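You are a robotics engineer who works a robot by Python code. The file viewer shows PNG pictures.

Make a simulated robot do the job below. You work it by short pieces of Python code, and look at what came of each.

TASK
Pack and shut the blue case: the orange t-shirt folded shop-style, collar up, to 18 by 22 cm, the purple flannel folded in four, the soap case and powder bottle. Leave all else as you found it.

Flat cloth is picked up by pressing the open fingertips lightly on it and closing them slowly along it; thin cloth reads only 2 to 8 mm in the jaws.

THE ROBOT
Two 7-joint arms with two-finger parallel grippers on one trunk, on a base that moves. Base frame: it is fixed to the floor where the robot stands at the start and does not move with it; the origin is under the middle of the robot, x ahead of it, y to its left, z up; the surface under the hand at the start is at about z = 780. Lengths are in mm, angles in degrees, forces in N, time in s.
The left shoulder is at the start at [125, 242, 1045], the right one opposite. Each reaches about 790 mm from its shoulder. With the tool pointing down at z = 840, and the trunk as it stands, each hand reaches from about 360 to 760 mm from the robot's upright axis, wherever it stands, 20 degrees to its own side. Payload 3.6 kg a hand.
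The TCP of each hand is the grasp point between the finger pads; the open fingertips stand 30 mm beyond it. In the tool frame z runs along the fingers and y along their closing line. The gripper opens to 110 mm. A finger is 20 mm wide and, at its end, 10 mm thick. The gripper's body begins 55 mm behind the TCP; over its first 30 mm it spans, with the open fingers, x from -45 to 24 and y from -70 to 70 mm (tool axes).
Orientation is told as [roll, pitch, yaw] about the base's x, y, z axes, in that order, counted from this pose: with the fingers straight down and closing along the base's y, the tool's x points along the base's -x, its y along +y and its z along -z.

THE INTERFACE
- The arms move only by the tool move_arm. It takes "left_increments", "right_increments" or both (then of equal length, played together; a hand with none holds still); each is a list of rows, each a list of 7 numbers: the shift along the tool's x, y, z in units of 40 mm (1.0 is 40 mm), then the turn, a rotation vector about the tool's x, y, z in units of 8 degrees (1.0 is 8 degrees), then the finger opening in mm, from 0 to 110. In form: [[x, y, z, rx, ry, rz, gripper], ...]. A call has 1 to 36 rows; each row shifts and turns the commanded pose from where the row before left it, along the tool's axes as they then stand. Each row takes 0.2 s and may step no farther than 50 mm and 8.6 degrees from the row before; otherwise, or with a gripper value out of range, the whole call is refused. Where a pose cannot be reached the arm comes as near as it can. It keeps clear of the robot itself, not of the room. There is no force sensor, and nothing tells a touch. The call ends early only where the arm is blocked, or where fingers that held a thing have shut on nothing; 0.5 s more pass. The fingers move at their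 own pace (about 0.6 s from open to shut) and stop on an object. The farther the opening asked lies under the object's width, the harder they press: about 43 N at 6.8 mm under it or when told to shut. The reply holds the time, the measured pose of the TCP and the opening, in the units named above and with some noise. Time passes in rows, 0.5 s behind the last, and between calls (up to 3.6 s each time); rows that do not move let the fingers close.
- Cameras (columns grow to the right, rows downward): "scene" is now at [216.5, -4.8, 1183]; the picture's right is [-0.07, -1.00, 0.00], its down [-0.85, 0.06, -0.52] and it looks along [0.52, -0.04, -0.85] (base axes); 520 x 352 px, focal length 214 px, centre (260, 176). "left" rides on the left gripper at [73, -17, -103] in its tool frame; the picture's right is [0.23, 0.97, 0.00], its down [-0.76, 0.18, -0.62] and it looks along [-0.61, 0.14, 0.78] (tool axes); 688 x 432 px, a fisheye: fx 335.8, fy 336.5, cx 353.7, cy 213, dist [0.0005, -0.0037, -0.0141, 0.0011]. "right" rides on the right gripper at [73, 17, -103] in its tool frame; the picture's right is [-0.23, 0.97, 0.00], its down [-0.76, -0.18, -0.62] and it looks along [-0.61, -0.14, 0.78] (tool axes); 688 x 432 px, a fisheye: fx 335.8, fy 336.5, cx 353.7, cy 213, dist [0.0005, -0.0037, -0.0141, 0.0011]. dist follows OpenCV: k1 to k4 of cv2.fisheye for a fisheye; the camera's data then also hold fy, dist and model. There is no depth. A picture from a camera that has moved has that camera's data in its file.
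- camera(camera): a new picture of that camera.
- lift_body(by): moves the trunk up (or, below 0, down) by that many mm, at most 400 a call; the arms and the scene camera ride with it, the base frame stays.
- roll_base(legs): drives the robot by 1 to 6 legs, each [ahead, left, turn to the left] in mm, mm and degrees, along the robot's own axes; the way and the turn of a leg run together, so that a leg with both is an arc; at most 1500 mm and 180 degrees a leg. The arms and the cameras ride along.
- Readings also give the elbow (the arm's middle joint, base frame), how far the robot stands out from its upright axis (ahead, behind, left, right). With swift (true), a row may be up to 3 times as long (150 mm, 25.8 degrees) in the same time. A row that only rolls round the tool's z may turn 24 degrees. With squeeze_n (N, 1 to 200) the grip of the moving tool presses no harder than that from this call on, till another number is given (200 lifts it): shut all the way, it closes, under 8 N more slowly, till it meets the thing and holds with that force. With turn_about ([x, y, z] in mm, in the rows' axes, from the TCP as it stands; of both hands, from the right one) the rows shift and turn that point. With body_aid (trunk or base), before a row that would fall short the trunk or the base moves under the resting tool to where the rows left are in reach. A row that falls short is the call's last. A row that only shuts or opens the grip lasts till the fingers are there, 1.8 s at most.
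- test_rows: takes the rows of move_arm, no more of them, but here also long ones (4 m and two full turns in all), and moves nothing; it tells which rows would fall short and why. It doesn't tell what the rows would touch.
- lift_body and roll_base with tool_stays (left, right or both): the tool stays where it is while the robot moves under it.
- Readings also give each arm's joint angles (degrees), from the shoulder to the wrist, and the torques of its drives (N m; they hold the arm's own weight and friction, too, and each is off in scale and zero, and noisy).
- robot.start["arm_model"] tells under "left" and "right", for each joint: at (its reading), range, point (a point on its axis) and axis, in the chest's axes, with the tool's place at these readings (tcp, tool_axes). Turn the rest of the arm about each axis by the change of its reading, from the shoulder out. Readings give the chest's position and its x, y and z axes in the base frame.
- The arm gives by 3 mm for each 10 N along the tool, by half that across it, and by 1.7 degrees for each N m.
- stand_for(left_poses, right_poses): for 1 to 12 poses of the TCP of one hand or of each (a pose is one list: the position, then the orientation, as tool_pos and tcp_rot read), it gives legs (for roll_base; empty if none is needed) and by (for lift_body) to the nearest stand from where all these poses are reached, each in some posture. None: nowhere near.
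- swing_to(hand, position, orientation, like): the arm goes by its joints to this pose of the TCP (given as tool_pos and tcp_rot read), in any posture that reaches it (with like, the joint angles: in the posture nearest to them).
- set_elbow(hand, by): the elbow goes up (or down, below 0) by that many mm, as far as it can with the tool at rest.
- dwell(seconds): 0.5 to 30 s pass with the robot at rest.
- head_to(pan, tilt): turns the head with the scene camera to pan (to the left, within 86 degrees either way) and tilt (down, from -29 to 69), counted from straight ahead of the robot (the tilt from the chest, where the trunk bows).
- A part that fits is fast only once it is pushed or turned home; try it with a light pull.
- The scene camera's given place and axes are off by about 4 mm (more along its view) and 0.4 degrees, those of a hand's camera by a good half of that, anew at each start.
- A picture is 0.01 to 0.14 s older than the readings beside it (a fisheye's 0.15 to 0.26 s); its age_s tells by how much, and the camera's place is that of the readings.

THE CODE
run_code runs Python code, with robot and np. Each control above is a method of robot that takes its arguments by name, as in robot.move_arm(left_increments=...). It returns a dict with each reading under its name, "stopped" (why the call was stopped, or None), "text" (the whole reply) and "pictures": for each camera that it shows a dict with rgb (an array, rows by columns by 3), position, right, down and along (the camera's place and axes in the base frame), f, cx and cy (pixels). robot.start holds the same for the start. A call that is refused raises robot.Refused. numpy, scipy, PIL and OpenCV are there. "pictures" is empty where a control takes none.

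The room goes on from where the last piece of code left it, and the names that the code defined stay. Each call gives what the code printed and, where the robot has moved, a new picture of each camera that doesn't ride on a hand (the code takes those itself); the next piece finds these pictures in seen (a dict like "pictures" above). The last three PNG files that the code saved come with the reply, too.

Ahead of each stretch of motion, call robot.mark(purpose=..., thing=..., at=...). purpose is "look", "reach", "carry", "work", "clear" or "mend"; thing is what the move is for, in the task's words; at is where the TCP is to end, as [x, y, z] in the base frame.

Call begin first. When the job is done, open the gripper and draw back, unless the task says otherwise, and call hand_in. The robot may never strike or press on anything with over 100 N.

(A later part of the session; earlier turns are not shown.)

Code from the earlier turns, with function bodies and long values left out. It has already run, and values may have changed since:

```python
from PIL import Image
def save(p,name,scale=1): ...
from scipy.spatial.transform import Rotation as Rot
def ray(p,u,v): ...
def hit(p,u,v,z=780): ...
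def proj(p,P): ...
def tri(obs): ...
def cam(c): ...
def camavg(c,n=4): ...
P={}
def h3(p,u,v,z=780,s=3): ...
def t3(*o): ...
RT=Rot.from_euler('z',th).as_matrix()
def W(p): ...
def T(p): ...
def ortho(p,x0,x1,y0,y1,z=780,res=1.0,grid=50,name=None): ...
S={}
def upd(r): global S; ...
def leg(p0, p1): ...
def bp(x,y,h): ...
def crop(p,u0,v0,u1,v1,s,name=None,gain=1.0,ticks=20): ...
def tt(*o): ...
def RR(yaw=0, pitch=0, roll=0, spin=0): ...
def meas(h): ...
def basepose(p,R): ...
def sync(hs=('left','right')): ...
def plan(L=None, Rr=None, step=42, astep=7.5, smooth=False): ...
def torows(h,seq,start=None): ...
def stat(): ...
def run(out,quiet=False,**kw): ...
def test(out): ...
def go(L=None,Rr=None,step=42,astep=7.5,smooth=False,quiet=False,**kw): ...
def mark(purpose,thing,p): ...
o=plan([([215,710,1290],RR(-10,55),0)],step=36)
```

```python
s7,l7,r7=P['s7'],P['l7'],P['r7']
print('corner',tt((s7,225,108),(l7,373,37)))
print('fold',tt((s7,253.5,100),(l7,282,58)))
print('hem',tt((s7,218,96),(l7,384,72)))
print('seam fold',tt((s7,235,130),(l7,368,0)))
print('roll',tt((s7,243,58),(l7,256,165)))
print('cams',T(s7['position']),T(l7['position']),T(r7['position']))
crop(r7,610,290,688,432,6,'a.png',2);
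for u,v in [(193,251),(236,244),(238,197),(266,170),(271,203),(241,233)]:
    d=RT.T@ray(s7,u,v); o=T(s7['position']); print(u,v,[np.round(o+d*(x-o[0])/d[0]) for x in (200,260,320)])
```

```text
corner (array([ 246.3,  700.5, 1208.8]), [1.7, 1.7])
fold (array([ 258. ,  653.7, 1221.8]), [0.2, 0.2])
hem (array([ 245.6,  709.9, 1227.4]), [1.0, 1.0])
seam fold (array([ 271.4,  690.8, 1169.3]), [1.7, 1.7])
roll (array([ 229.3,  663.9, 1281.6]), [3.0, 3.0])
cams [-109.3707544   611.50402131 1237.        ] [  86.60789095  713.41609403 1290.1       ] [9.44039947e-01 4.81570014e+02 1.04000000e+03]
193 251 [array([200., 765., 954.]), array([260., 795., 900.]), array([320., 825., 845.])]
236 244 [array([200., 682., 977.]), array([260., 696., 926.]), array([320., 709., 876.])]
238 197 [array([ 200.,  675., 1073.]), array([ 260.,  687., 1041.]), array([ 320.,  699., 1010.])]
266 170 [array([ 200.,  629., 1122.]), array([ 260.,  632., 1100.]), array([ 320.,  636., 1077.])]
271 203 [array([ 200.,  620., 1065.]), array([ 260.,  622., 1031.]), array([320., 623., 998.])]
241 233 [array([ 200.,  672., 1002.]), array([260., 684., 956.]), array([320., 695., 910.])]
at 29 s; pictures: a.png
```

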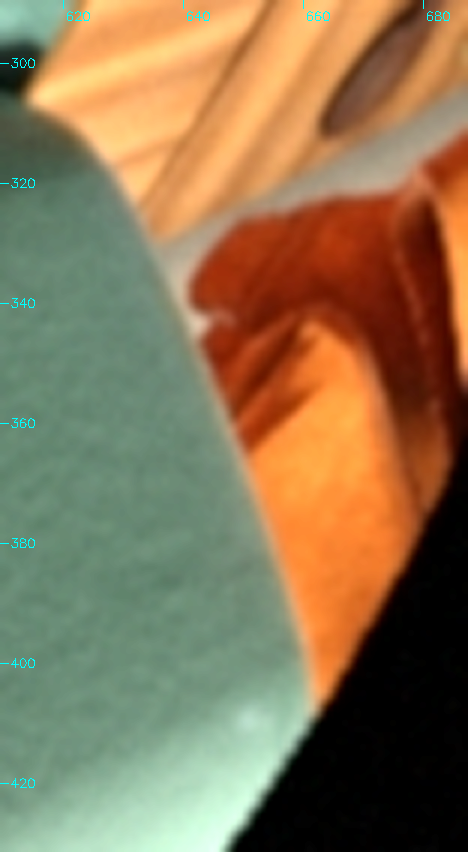

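```python
Lw=[([225,540,1205],RR(-70,50),0),([235,560,1130],RR(-80,45),0),([240,720,950],RR(-90,30),0),([240,865,828],RR(-90,15),0)]
Rw=[([90,290,960],RR(40,0),80),([90,290,960],RR(40,0),80),None,None]
o=plan(Lw,Rw,step=32,smooth=1); test(o)
```

```text
right hand would fall short: row 6, 7, 8, 9 (row 6: joint 7 at its end (1 is at the shoulder); short by 9.0 mm and 2.0 degrees; another posture of the arm reaches the last pose; with body_aid the robot looks for a place from which the rows are in reach)
at 29 s; pictures: scene
```

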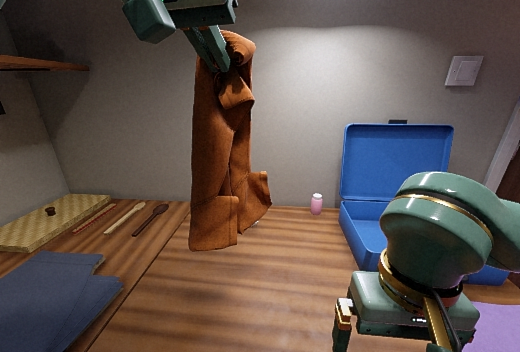

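```python
AM=robot.start['arm_model']
def rodr(a,t):
    K=np.array([[0,-a[2],a[1]],[a[2],0,-a[0]],[-a[1],a[0],0]]); return np.eye(3)+np.sin(t)*K+(1-np.cos(t))*K@K
MOD={}
for h in AM:
    m=AM[h]; ax=np.array(m['axis']); ax/=np.linalg.norm(ax,axis=1)[:,None]
    U,_,Vt=np.linalg.svd(np.array(m['tool_axes']).T)
    MOD[h]=dict(at=np.array(m['at']),rng=np.array(m['range']),pt=np.array(m['point']),ax=ax,tcp=np.array(m['tcp']),R=U@Vt)
def chest():
    return T(S['chest position']), RT.T@np.array(S['chest axes']).T
def fk(h,q,ch=None):
    m=MOD[h]; cp,cR=ch or chest(); R=cR.copy(); t=cp.copy(); pts=[];axs=[]
    for i in range(7):
        pts.append(R@m['pt'][i]+t); axs.append(R@m['ax'][i])
        Q=rodr(m['ax'][i],np.radians(q[i]-m['at'][i])); t=t+R@(m['pt'][i]-Q@m['pt'][i]); R=R@Q
    return R@m['tcp']+t,R@m['R'],np.array(pts),np.array(axs)
def ik(h,p,R,q0,ch=None,it=40,null=0.02):
    m=MOD[h]; q=np.array(q0,float); lo,hi=m['rng'][:,0]+2,m['rng'][:,1]-2; mid=(lo+hi)/2; hw=(hi-lo)/2
    for k in range(it):
        pp,RRr,pts,axs=fk(h,q,ch)
        e=np.r_[(p-pp)/200,Rot.from_matrix(R@RRr.T).as_rotvec()]
        J=np.vstack([np.cross(axs,pp-pts).T/200,axs.T])
        x=(q-mid)/hw; w=1/(1+20*np.abs(x)**12)
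        Jw=J*w; Ji=w[:,None]*(Jw.T@np.linalg.inv(Jw@Jw.T+1e-4*np.eye(6)))
        dq=Ji@e
        if k<it-8: dq+=(np.eye(7)-Ji@J)@(-null*np.sign(x)*np.abs(x)**9)
        dq*=min(1,0.25/max(np.abs(dq).max(),1e-9))
        q=np.clip(q+np.degrees(dq),lo,hi)
    pp,RRr,pts,_=fk(h,q,ch)
    return q,np.linalg.norm(p-pp),np.degrees(Rot.from_matrix(R@RRr.T).magnitude()),pts
for h in('left','right'):
    p,R,pts,axs=fk(h,S[h+'_joint angles']); print(np.round(p-meas(h)[0],1),np.degrees(Rot.from_matrix(R@meas(h)[1].T).magnitude()))
def follow(h,poses,q0=None,ch=None,verbose=True):
    q=np.array(q0 if q0 is not None else S[h+'_joint angles'],float); p0,Ra,_,_=fk(h,q,ch); worst=0
    for w in poses:
        p,R=np.array(w[0],float),w[1]; rv=Rot.from_matrix(Ra.T@R).as_rotvec()
        k=int(max(1,np.linalg.norm(p-p0)/50,np.degrees(np.linalg.norm(rv))/12)+.99); we=0
        for j in range(1,k+1):
            q,e,a,pts=ik(h,p0+(p-p0)*j/k,Ra@Rot.from_rotvec(rv*j/k).as_matrix(),q,ch,it=16); we=max(we,e+3*a)
        if verbose: print(h,np.round(p),'err %.1f'%we,np.round(q),'elb',np.round(pts[3]))
        p0,Ra=p,R; worst=max(worst,we)
    return q,worst
follow('left',Lw)
qL0=[99.9, 32.9, -87.5, 107.0, 119.3, -110.4, 109.6]
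follow('left',[([160,760,812],RR(y)) for y in(0,45,90,135,180)],qL0)
follow('left',[([160,760,812],RR(y)) for y in(-30,-60,-90)],qL0)
follow('left',[([x,760,812],RR(0)) for x in(50,0,-50,300,400,440,480)],qL0);
```

```text
[-0.9  0.2  0.6] 0.13403176156863147
[-0.5 -0.2  0.4] 0.04351178385966127
left [ 225.  540. 1205.] err 0.0 [ 115.    4.  -41.   73.  118. -109.   35.] elb [  82.  845. 1111.]
left [ 235.  560. 1130.] err 0.0 [ 106.    6.  -41.   75.  123. -113.   24.] elb [  88.  859. 1062.]
left [240. 720. 950.] err 0.0 [  88.   29.  -46.   88.  132. -123.    7.] elb [ 49. 977. 969.]
left [240. 865. 828.] err 0.0 [  76.   43.  -47.   88.  121. -123.  -11.] elb [  -8. 1043.  935.]
left [160. 760. 812.] err 0.0 [  98.   39.  -86.  109.  118. -110.  105.] elb [  32. 1020. 1004.]
left [160. 760. 812.] err 0.0 [ 111.   39. -102.  109.  118.  -95.  144.] elb [  37. 1017. 1055.]
left [160. 760. 812.] err 0.0 [ 140.   22. -142.  109.  129.  -55.  168.] elb [  36.  944. 1188.]
left [160. 760. 812.] err 220.5 [ 156.    2. -145.  114.  162.  -32.  170.] elb [1.000e+00 8.380e+02 1.263e+03]
left [160. 760. 812.] err 380.1 [ 161.   -8. -145.  121.  162.  -17.  170.] elb [ -26.  787. 1280.]
left [160. 760. 812.] err 0.0 [  95.   39.  -82.  109.  118. -113.   77.] elb [  31. 1019.  993.]
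left [160. 760. 812.] err 0.0 [  93.   39.  -80.  109.  118. -116.   48.] elb [  30. 1018.  984.]
left [160. 760. 812.] err 0.0 [  91.   38.  -77.  109.  119. -119.   19.] elb [  29. 1017.  976.]
left [ 50. 760. 812.] err 0.0 [ 100.   45.  -92.  134.  116. -108.  123.] elb [  13. 1047. 1013.]
left [  0. 760. 812.] err 12.3 [ 101.   46.  -95.  142.  114. -106.  132.] elb [  12. 1049. 1018.]
left [-50. 760. 812.] err 92.5 [ 105.   45. -102.  142.  111. -103.  141.] elb [  16. 1045. 1032.]
left [300. 760. 812.] err 12.3 [  97.   22.  -80.   67.  116. -112.   80.] elb [ 71. 937. 998.]
left [400. 760. 812.] err 28.2 [ 102.   -2.  -78.   13.  107. -101.   45.] elb [  85.  807. 1022.]
left [440. 760. 812.] err 67.6 [101.   1. -80.  18. 106. -95.  45.] elb [  87.  824. 1019.]
left [480. 760. 812.] err 106.5 [101.   2. -82.  18. 105. -89.  43.] elb [  87.  826. 1017.]
at 29 s; pictures: none, as the robot has not moved
```

```python
Rw=[([110,290,980],RR(-50,0),70),None,None,None]
o=plan(Lw,Rw,step=32,smooth=1); r=test(o)
if 'every row' in r['text']:
    mark('work','orange t-shirt',[240,865,828])
    run(o)
    upd(robot.head_to(pan=0,tilt=52))
    P['s8']=camavg('scene',6); save(P['s8'],'a.png',3); P['l8']=cam('left'); save(P['l8'],'b.png',1.5)
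```

```text
every row is in reach
left [238.9 863.6 828.7] err [-1.1 -1.4  0.7] 0.2 gap 5.1 q [72.2, 40.8, -41.0, 89.2, 121.5, -129.4, -7.7] elb [  -8. 1034.  920.]
right [109.5 289.8 980.7] err [-0.5 -0.2  0.7] 0.2 gap 69.9 q [120.6, 66.2, -81.2, 116.7, -125.5, 135.0, -127.5] elb [ -79.   88. 1084.]
t 35.1 chest [-243.  604. 1050.] trunk [-164.0, 599.0]
at 36 s; pictures: scene, a.png, b.png
```

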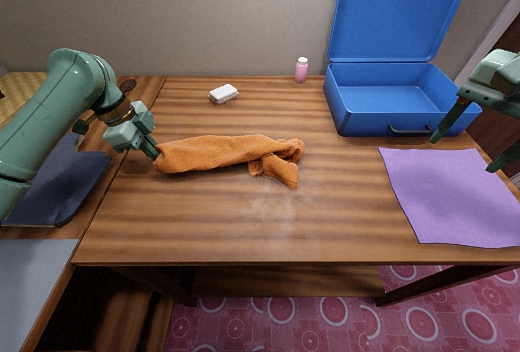

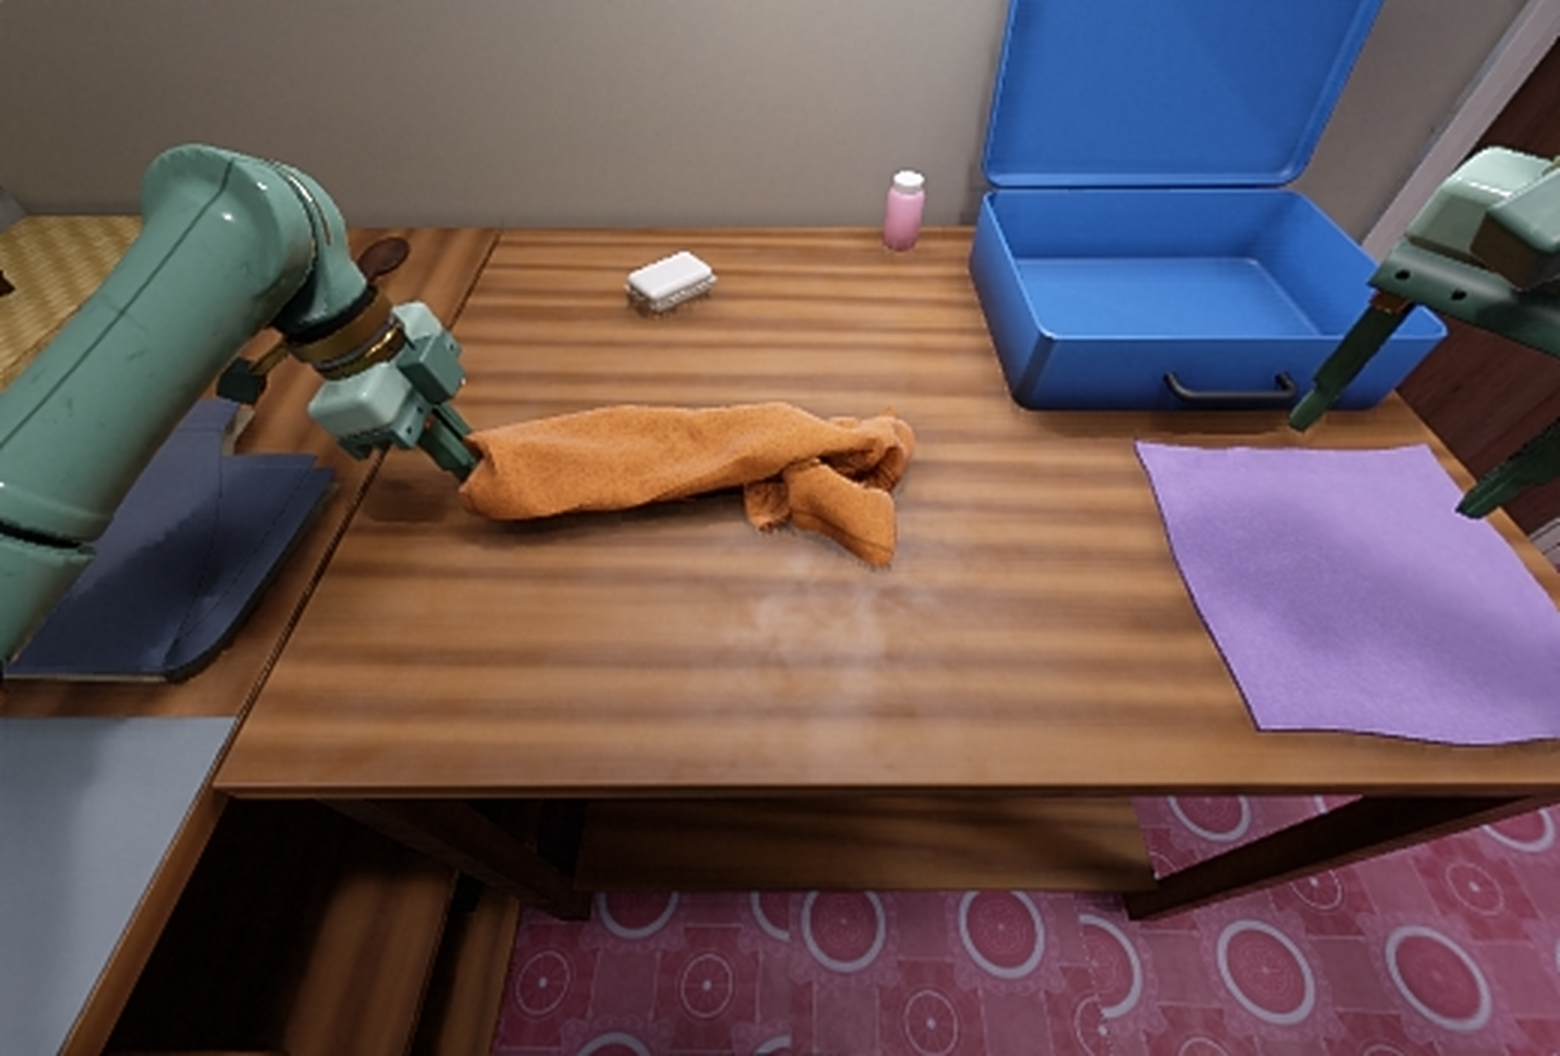

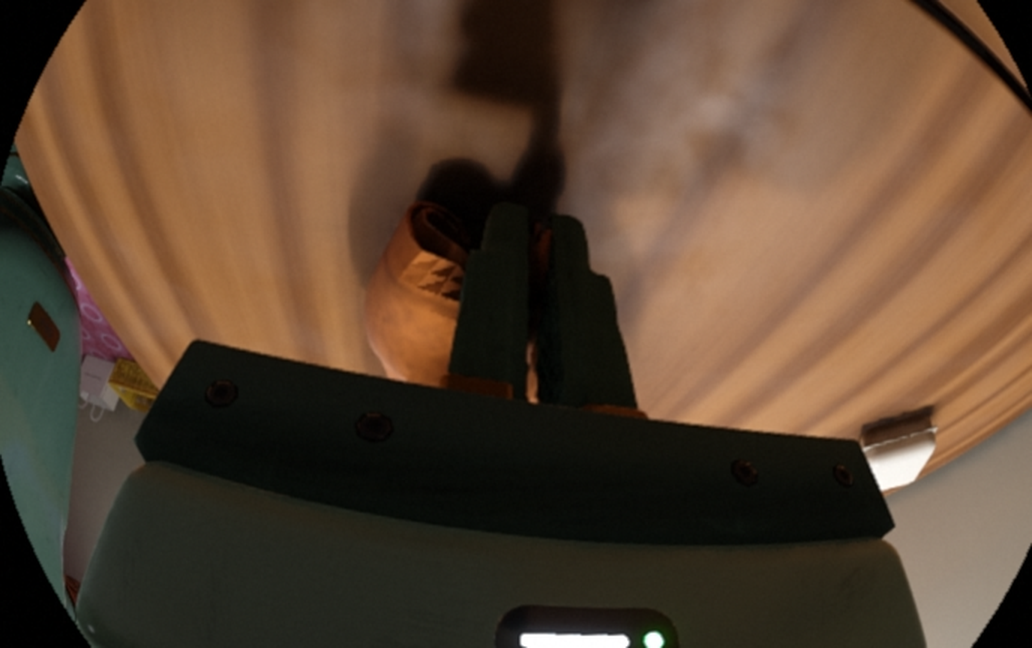

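```python
crop(P['s8'],225,120,320,200,11,'a.png',1.0,10)
ortho(P['s8'],50,420,420,950,z=790,res=0.4,name='b.png');
```

```text
at 36 s; pictures: a.png, b.png
```

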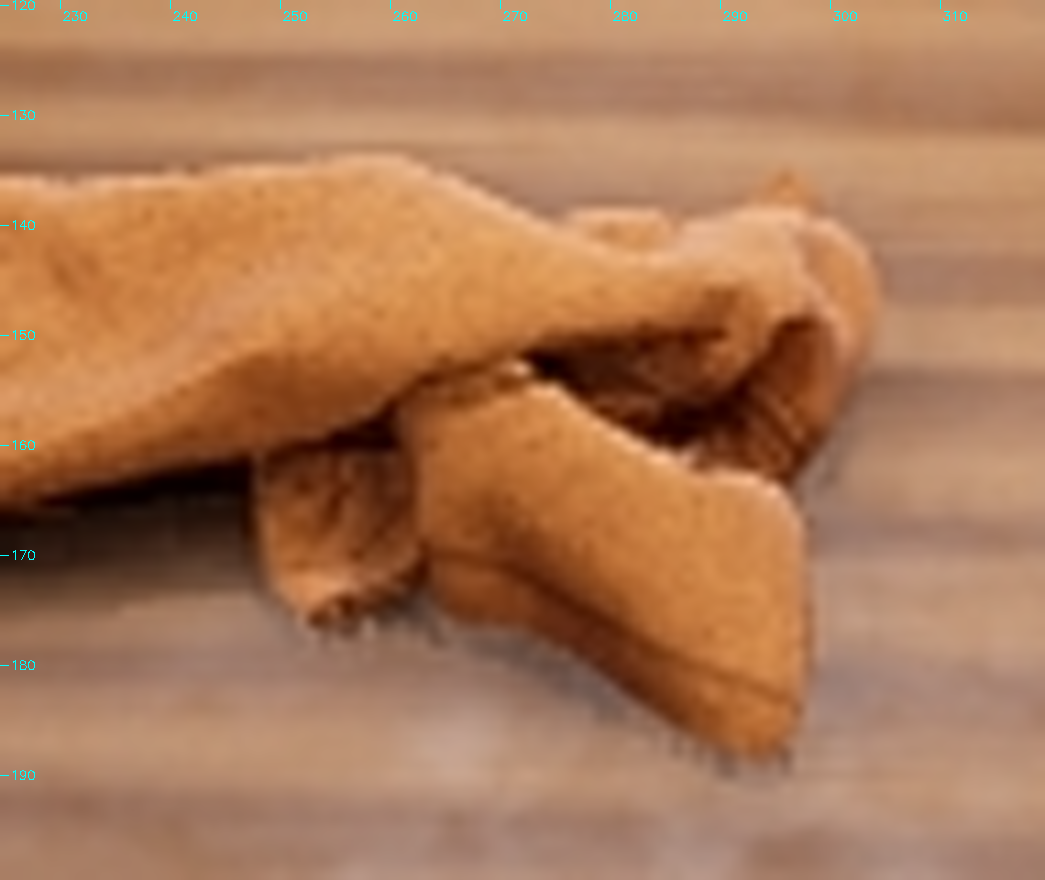

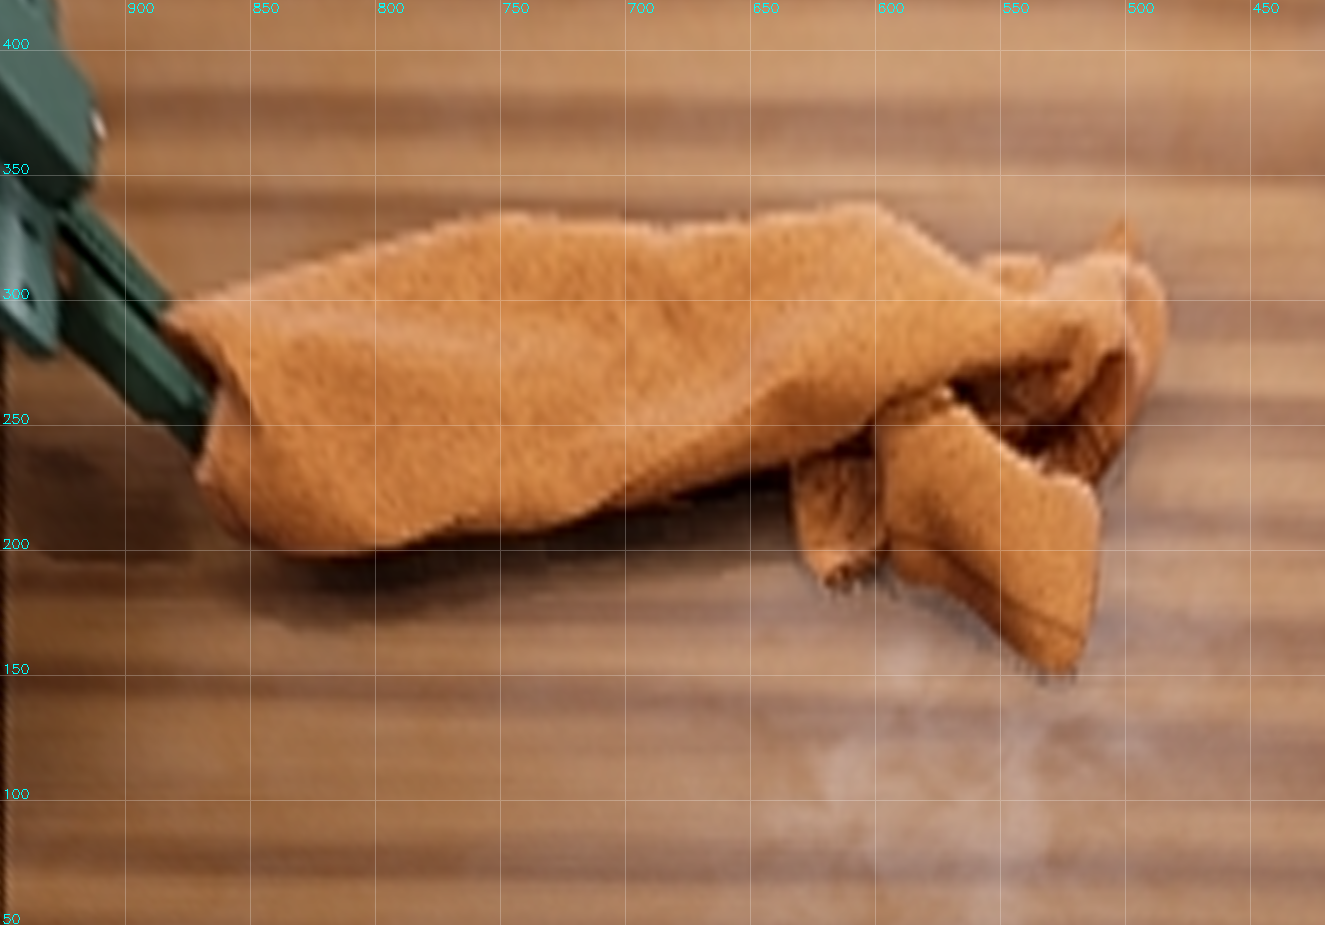

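```python
mark('clear','orange t-shirt',[235,875,900])
o=plan([(None,None,36,2),([235,875,900],RR(-80,12),40)],step=36); run(o,True)
mark('reach','orange t-shirt',[172,528,880])
go([([190,640,915],RR(-20,0),55),([172,528,880],RR(0,0),55)],smooth=1)
P['l9']=camavg('left',4); save(P['l9'],'a.png',2); P['s9']=camavg('scene',4); save(P['s9'],'b.png',3)
```

```text
left [171.3 526.3 880.7] err [-0.7 -1.7  0.7] 0.5 gap 55.2 q [109.7, -2.7, -88.3, 75.9, 129.0, -113.3, 116.0] elb [  85.  801. 1059.]
right [109.5 289.6 980.8] err [-0.5 -0.4  0.8] 0.2 gap 69.9 q [120.6, 66.2, -81.3, 116.7, -125.5, 134.9, -127.5] elb [ -79.   87. 1084.]
t 41.1 chest [-243.  604. 1050.] trunk [-164.0, 599.0]
at 41 s; pictures: scene, a.png, b.png
```

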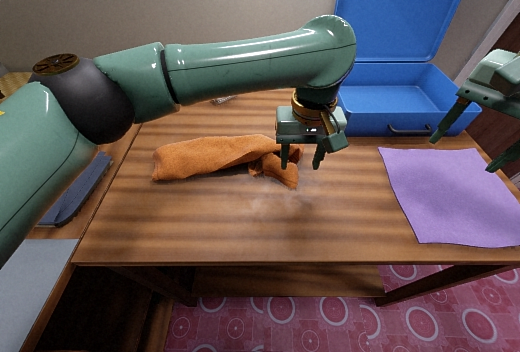

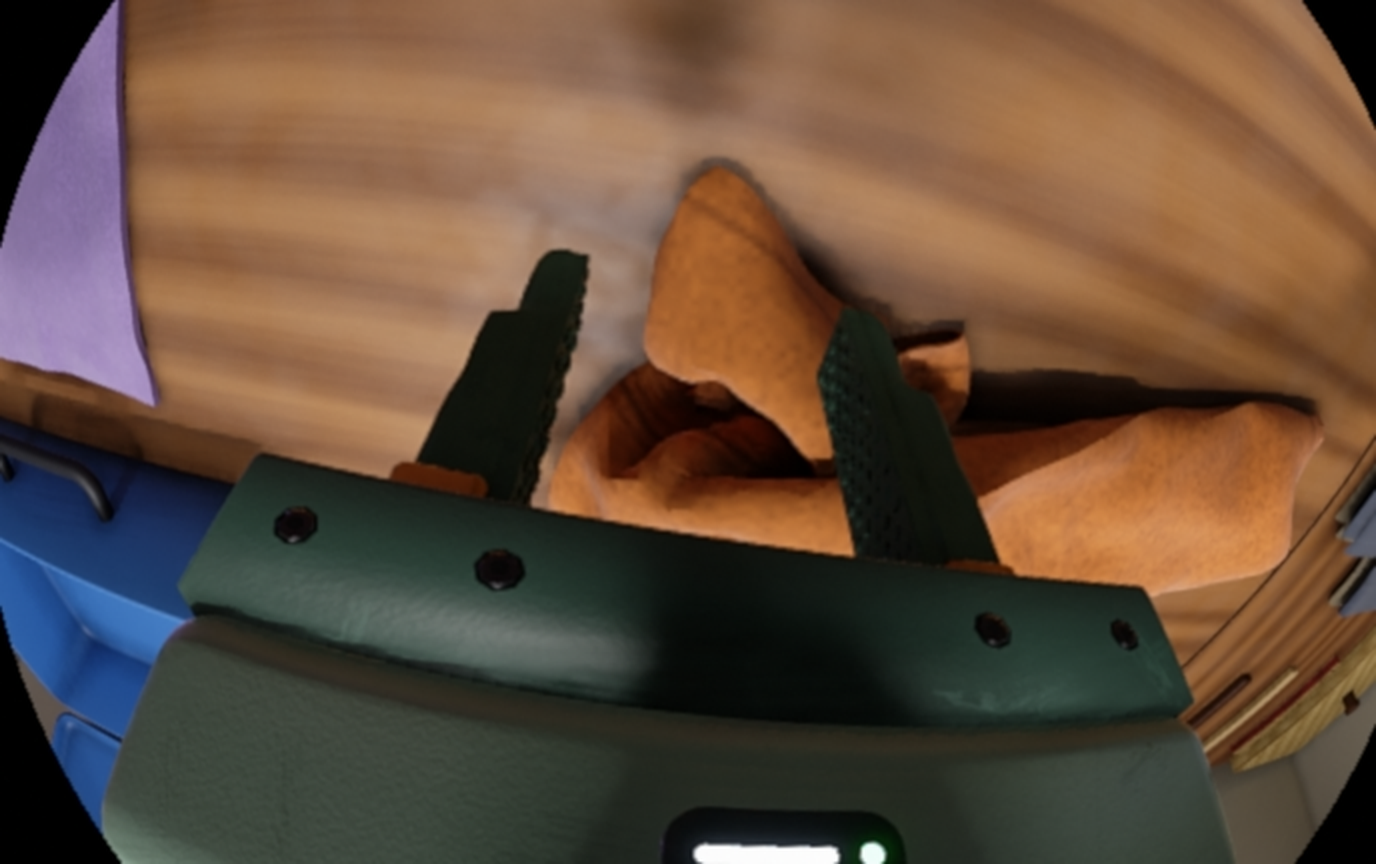

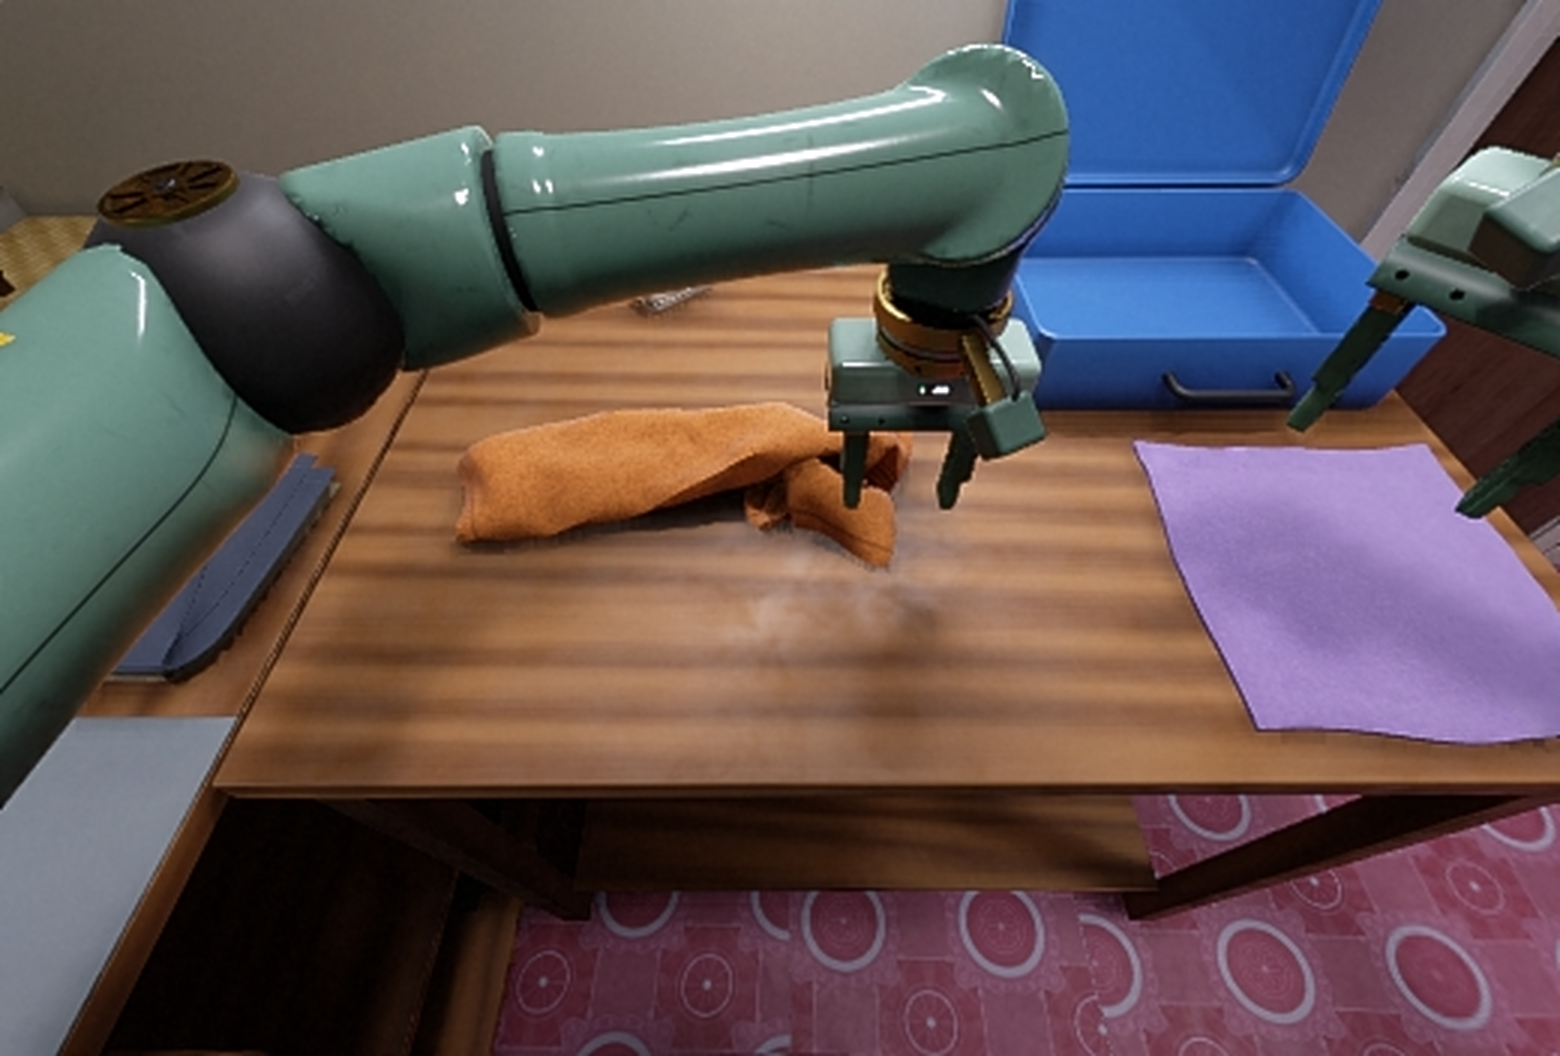

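```python
l9,s9=P['l9'],P['s9']
print(tt((l9,359,84),(P['s8'],294,188.5)),tt((l9,324,178),(P['s8'],296.5,165)),tt((l9,482,168),(P['s8'],253,176)))
print(S['left_joint torques'])
mark('reach','orange t-shirt',[172,524,809])
go([([172,524,825],None,50),([172,524,809],None,50,2)])
print(S['left_joint torques'])
P['l10']=cam('left'); save(P['l10'],'a.png',1.5)
```

```text
(array([154.6, 525.2, 785.6]), [1.3, 1.3]) (array([212.7, 516. , 803.4]), [2.5, 2.5]) (array([185.7, 619.9, 794.4]), [1.9, 1.9])
[14.16, -0.55, 6.48, -0.54, 0.35, 0.23, -0.08]
left [171.9 522.2 815.2] err [-0.1 -1.8  6.2] 0.6 gap 50.1 q [101.0, -3.5, -89.6, 74.5, 118.3, -108.7, 113.0] elb [  83.  796. 1013.]
right [109.1 289.6 980.6] err [-0.9 -0.4  0.6] 0.2 gap 69.9 q [120.3, 66.2, -81.3, 116.7, -125.5, 134.7, -127.4] elb [ -79.   87. 1085.]
t 42.3 chest [-245.  603. 1051.] trunk [-164.0, 599.0]
[9.02, -2.04, 2.17, -0.34, 0.99, 0.72, 0.02]
at 42 s; pictures: scene, a.png
```

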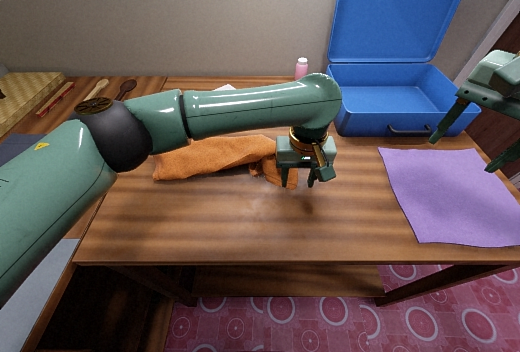

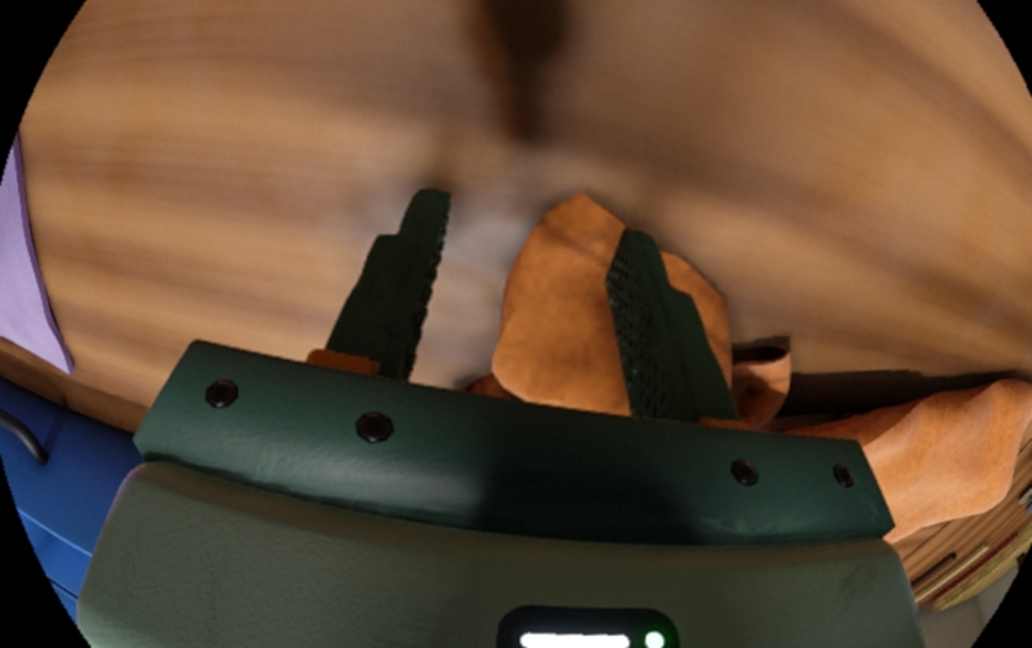

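```python
mark('work','orange t-shirt',[180,600,1000])
go([([172,524,812],None,44),(None,None,14,5),(None,None,0,1)])
P['l11']=cam('left'); save(P['l11'],'a.png',1.5)
for R in [RR(-90,50),RR(-60,60),RR(0,60),RR(-90,0,-50)]:
    follow('left',[([200,700,1350],R)])
```

```text
left [171.8 522.9 815.4] err [-0.2 -1.1  3.4] 0.2 gap 4.2 q [101.1, -3.2, -89.5, 74.8, 118.6, -108.6, 112.9] elb [  83.  799. 1013.]
right [109.2 289.6 980.8] err [-0.8 -0.4  0.8] 0.2 gap 69.9 q [120.4, 66.2, -81.3, 116.7, -125.5, 134.8, -127.4] elb [ -79.   87. 1085.]
t 49.0 chest [-244.  604. 1051.] trunk [-164.0, 599.0]
left [ 200.  700. 1350.] err 0.1 [ 147.    3.  -27.   13.  161. -161.   27.] elb [-1.000e+00  8.470e+02  1.264e+03]
left [ 200.  700. 1350.] err 0.0 [ 130.   20.  -35.   69.  131. -117.   41.] elb [  41.  937. 1182.]
left [ 200.  700. 1350.] err 0.0 [ 149.   18.  -66.   79.  116. -130.  103.] elb [  -6.  916. 1257.]
left [ 200.  700. 1350.] err 1033.6 [  80.   32.  145.    4.  162. -162.  170.] elb [  -8. 1024.  908.]
at 49 s; pictures: scene, a.png
```

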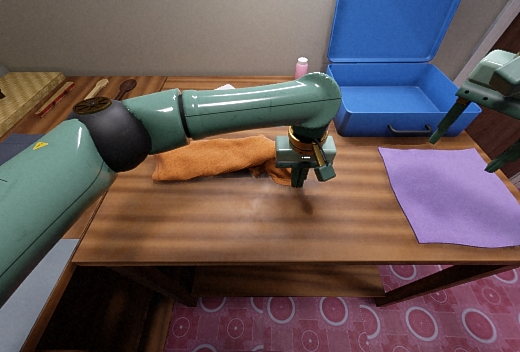

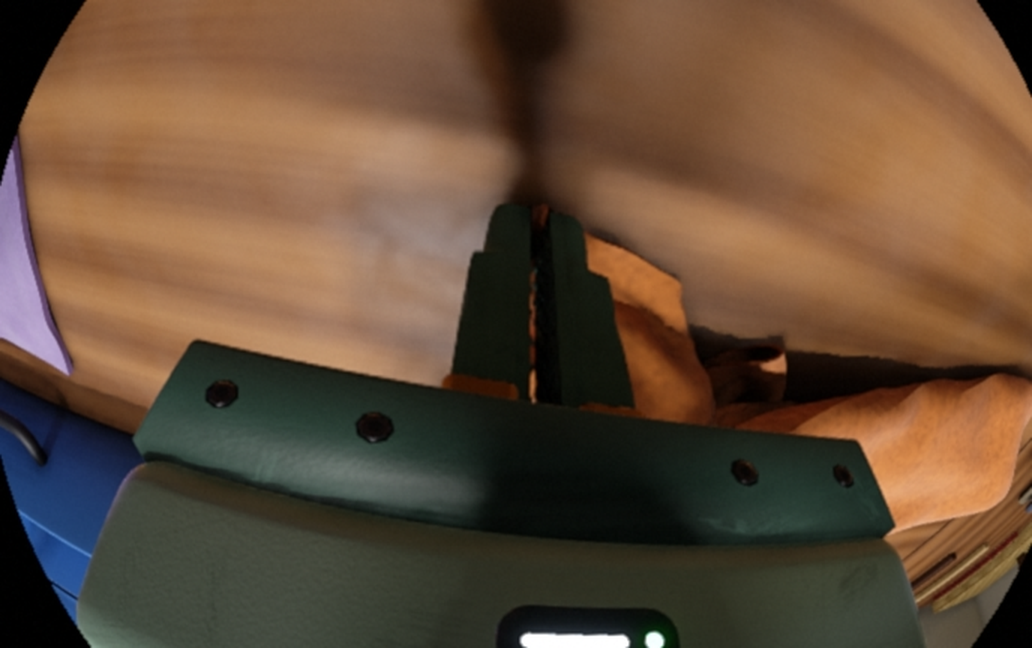

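```python
Lw=[([200,570,950],RR(0,5,-10),0),([230,660,1340],RR(0,15,-55),0)]
follow('left',Lw)
o=plan(Lw,step=36,smooth=1); r=test(o)
if 'every row' in r['text']:
    mark('work','orange t-shirt',Lw[-1][0]); run(o)
    upd(robot.head_to(pan=3,tilt=25))
    P['s12']=camavg('scene',6); save(P['s12'],'a.png',3)
```

```text
left [200. 570. 950.] err 0.0 [ 111.    9.  -78.   84.  127. -112.  111.] elb [  86.  868. 1072.]
left [ 230.  660. 1340.] err 0.0 [ 134.    6.  -28.   38.  139. -130.   93.] elb [  41.  863. 1209.]
every row is in reach
left [ 228.8  658.5 1340.4] err [-1.2 -1.5  0.4] 0.3 gap 3.9 q [137.5, 9.9, -43.9, 38.4, 148.8, -121.5, 87.0] elb [  33.  879. 1219.]
right [109.6 289.7 980.6] err [-0.4 -0.3  0.6] 0.2 gap 69.9 q [120.6, 66.2, -81.2, 116.7, -125.5, 134.9, -127.5] elb [ -79.   87. 1084.]
t 53.5 chest [-243.  603. 1050.] trunk [-164.0, 599.0]
at 60 s; pictures: scene, a.png
```

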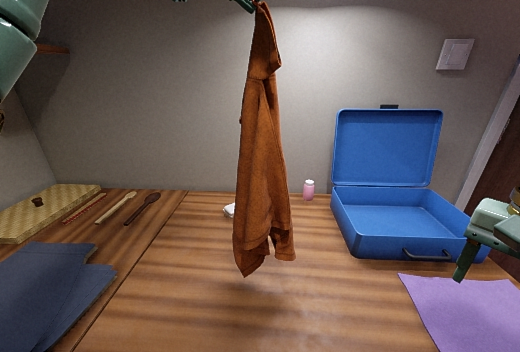

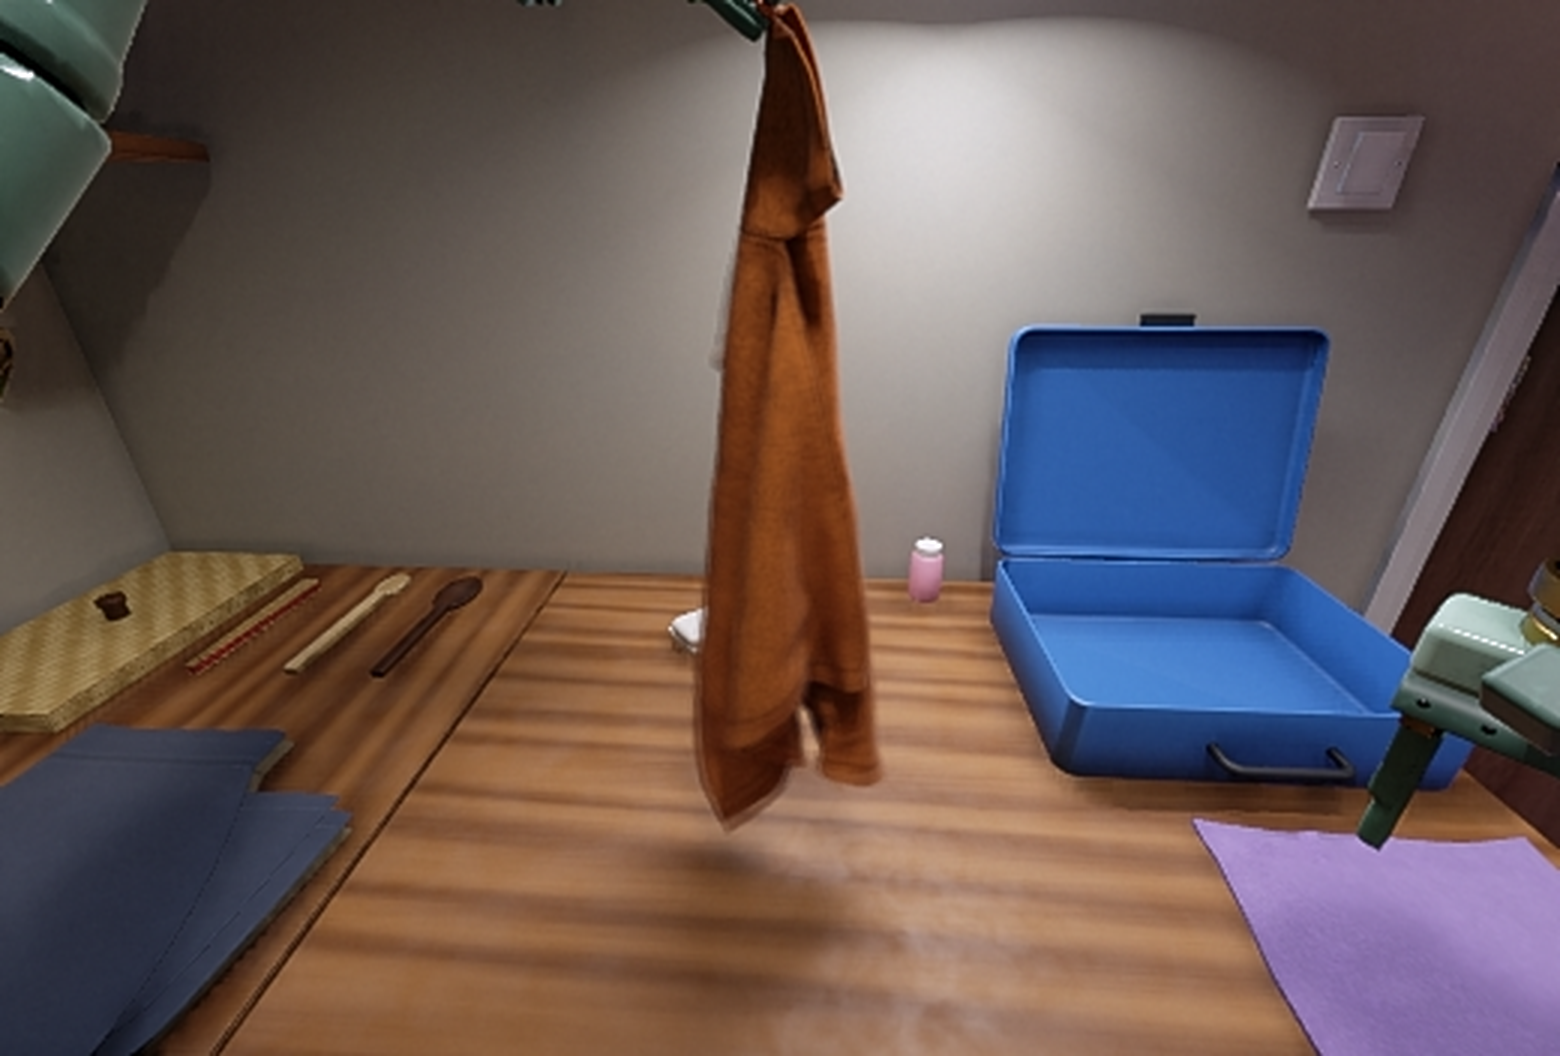

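```python
P['s12']=camavg('scene',6); P['r12']=camavg('right',3); P['l12']=camavg('left',3)
a=crop(P['s12'],215,0,315,145,7,None,1.6,10); b=crop(P['s12'],215,140,315,285,7,None,1.6,10)
Image.fromarray(np.hstack([a,b])).save('a.png'); save(P['r12'],'b.png',1.5); save(P['l12'],'c.png',1.5)
```

```text
at 60 s; pictures: a.png, b.png, c.png
```

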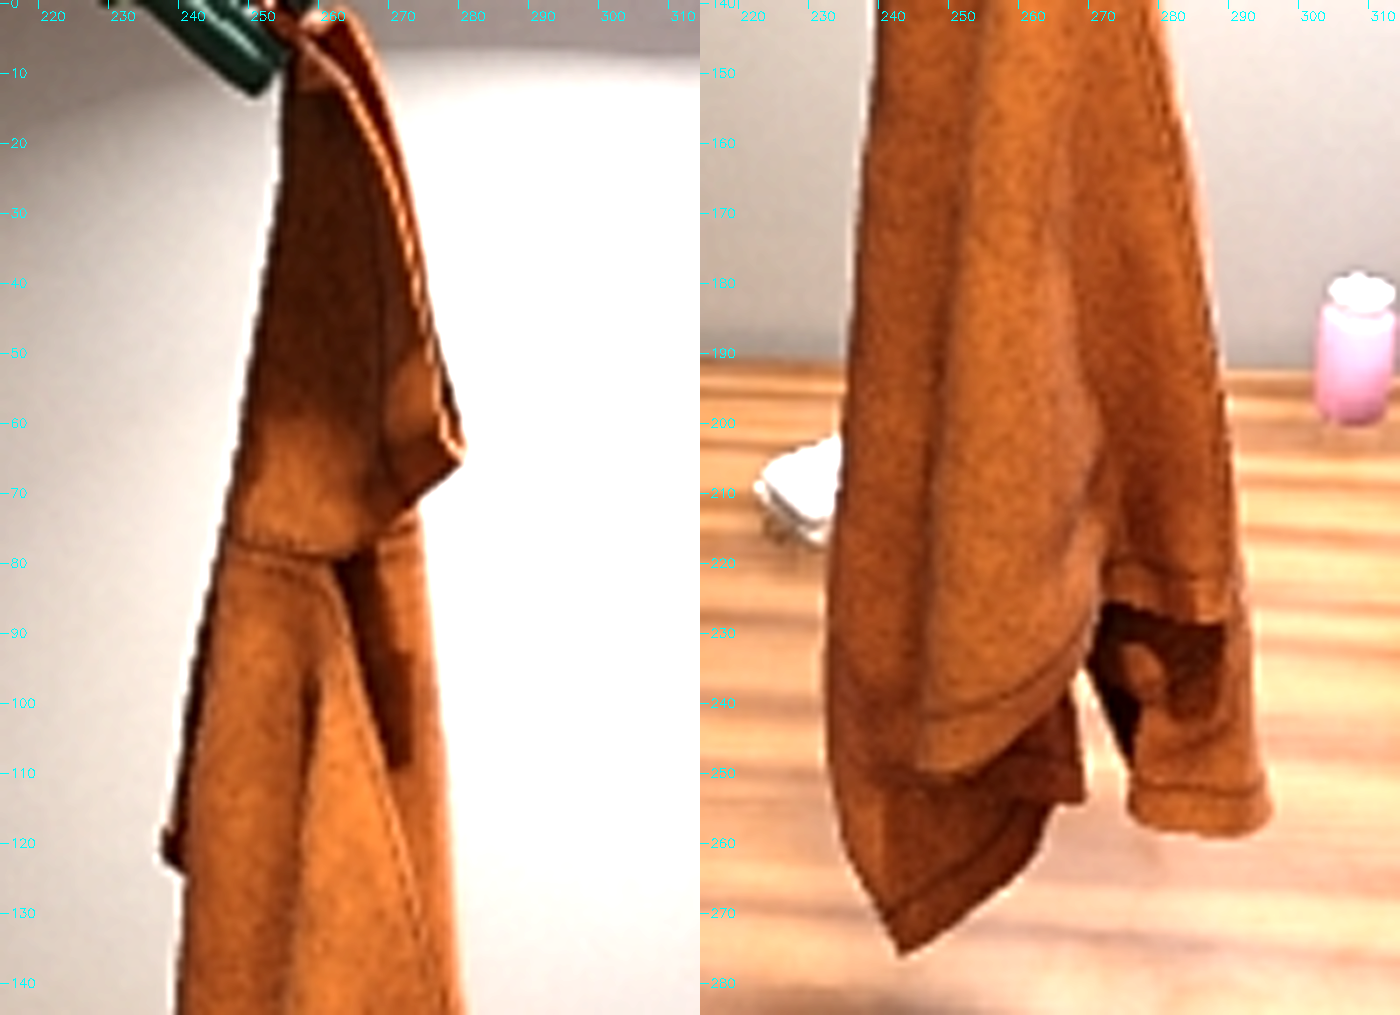

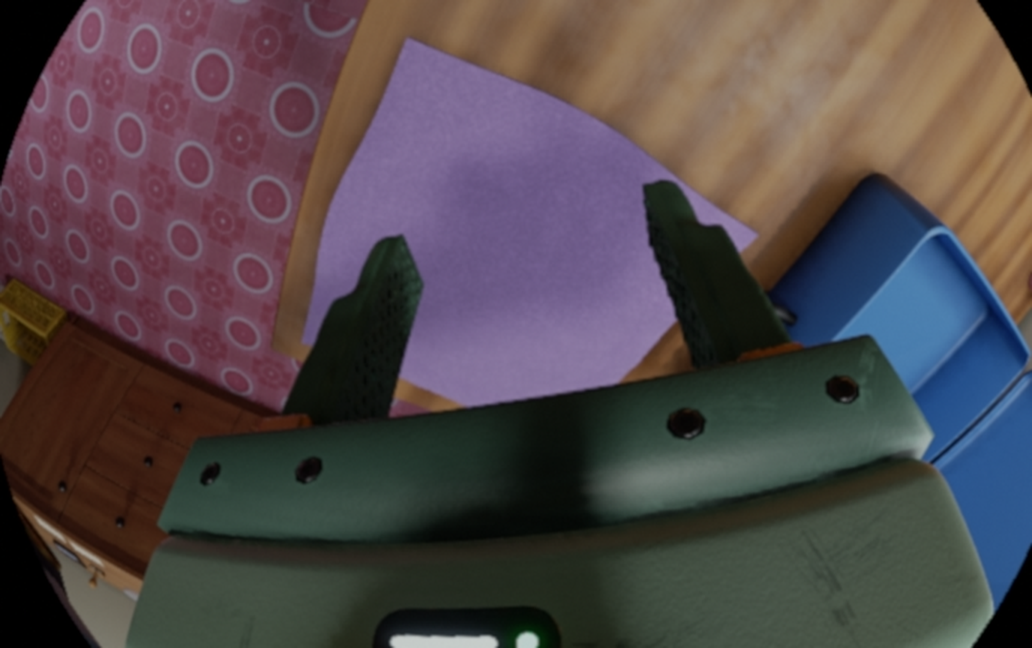

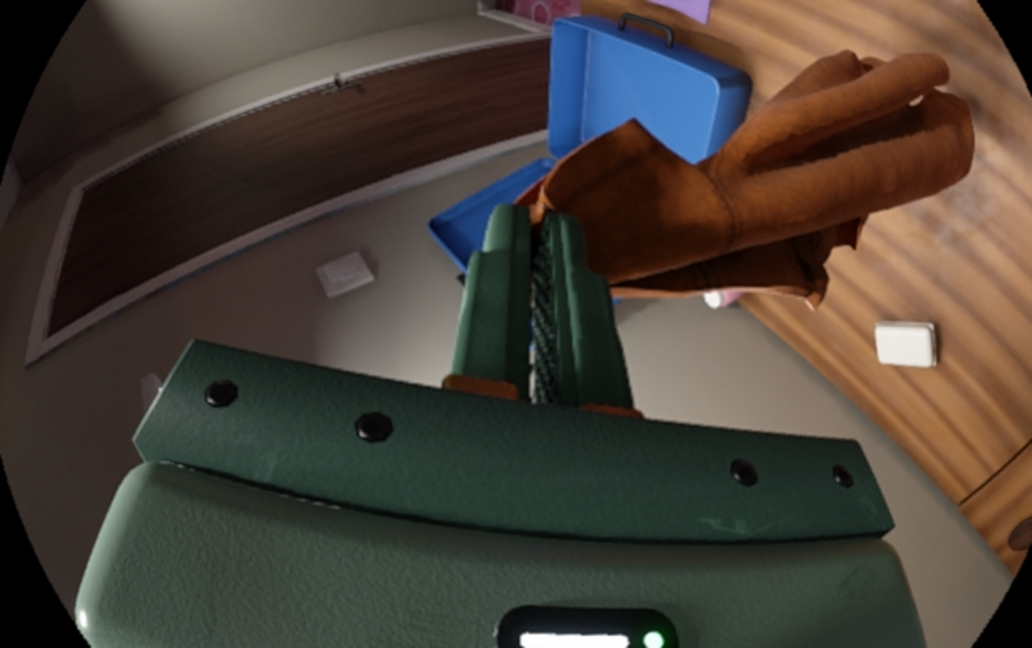

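```python
Lw=[([215,700,1345],RR(-75,58),0)]
Rw=[([215,440,950],RR(-90,-60),80)]
follow('left',Lw); follow('right',Rw+[([250,600,890],RR(-90,-65)),([230,420,1100],RR(-90,-40)),([230,400,1250],RR(-90,-40))])
o=plan(Lw,Rw,step=25,astep=6); r=test(o)
```

```text
left [ 215.  700. 1345.] err 0.0 [ 130.   11.  -23.   52.  139. -134.   33.] elb [  50.  895. 1187.]
right [215. 440. 950.] err 0.0 [  65.   36.  -22.   95. -111.  108.  -81.] elb [-14. 189. 891.]
right [250. 600. 890.] err 0.0 [  65.   14.  -32.   84. -118.   91.  -77.] elb [ 17. 298. 857.]
right [ 230.  420. 1100.] err 0.0 [ 108.   38.  -50.   78. -112.  126.  -83.] elb [  33.  186. 1066.]
right [ 230.  400. 1250.] err 0.0 [ 145.   28.  -89.   42.  -93.  138. -106.] elb [   3.  239. 1220.]
every row is in reach
at 60 s; pictures: scene
```

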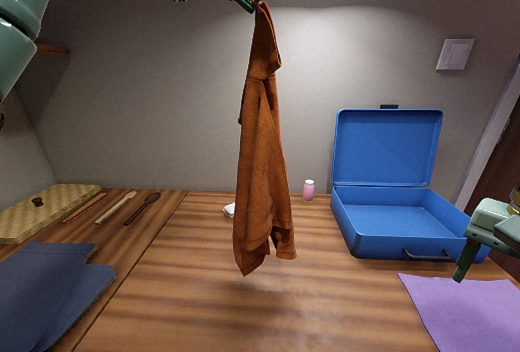

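```python
mark('reach','orange t-shirt',Rw[-1][0]); run(o)
P['s13']=camavg('scene',4); P['r13']=camavg('right',3)
save(P['s13'],'a.png',3); save(P['r13'],'b.png',2)
```

```text
left [ 213.5  698.5 1345.5] err [-1.5 -1.5  0.5] 0.2 gap 3.6 q [130.6, 13.5, -28.0, 52.7, 140.9, -129.4, 30.2] elb [  46.  904. 1190.]
right [214.4 439.2 950.8] err [-0.6 -0.8  0.8] 0.2 gap 80.1 q [79.8, 50.2, -50.0, 95.1, -83.2, 85.1, -78.6] elb [-25. 136. 961.]
t 63.1 chest [-243.  603. 1050.] trunk [-164.0, 599.0]
at 65 s; pictures: scene, a.png, b.png
```

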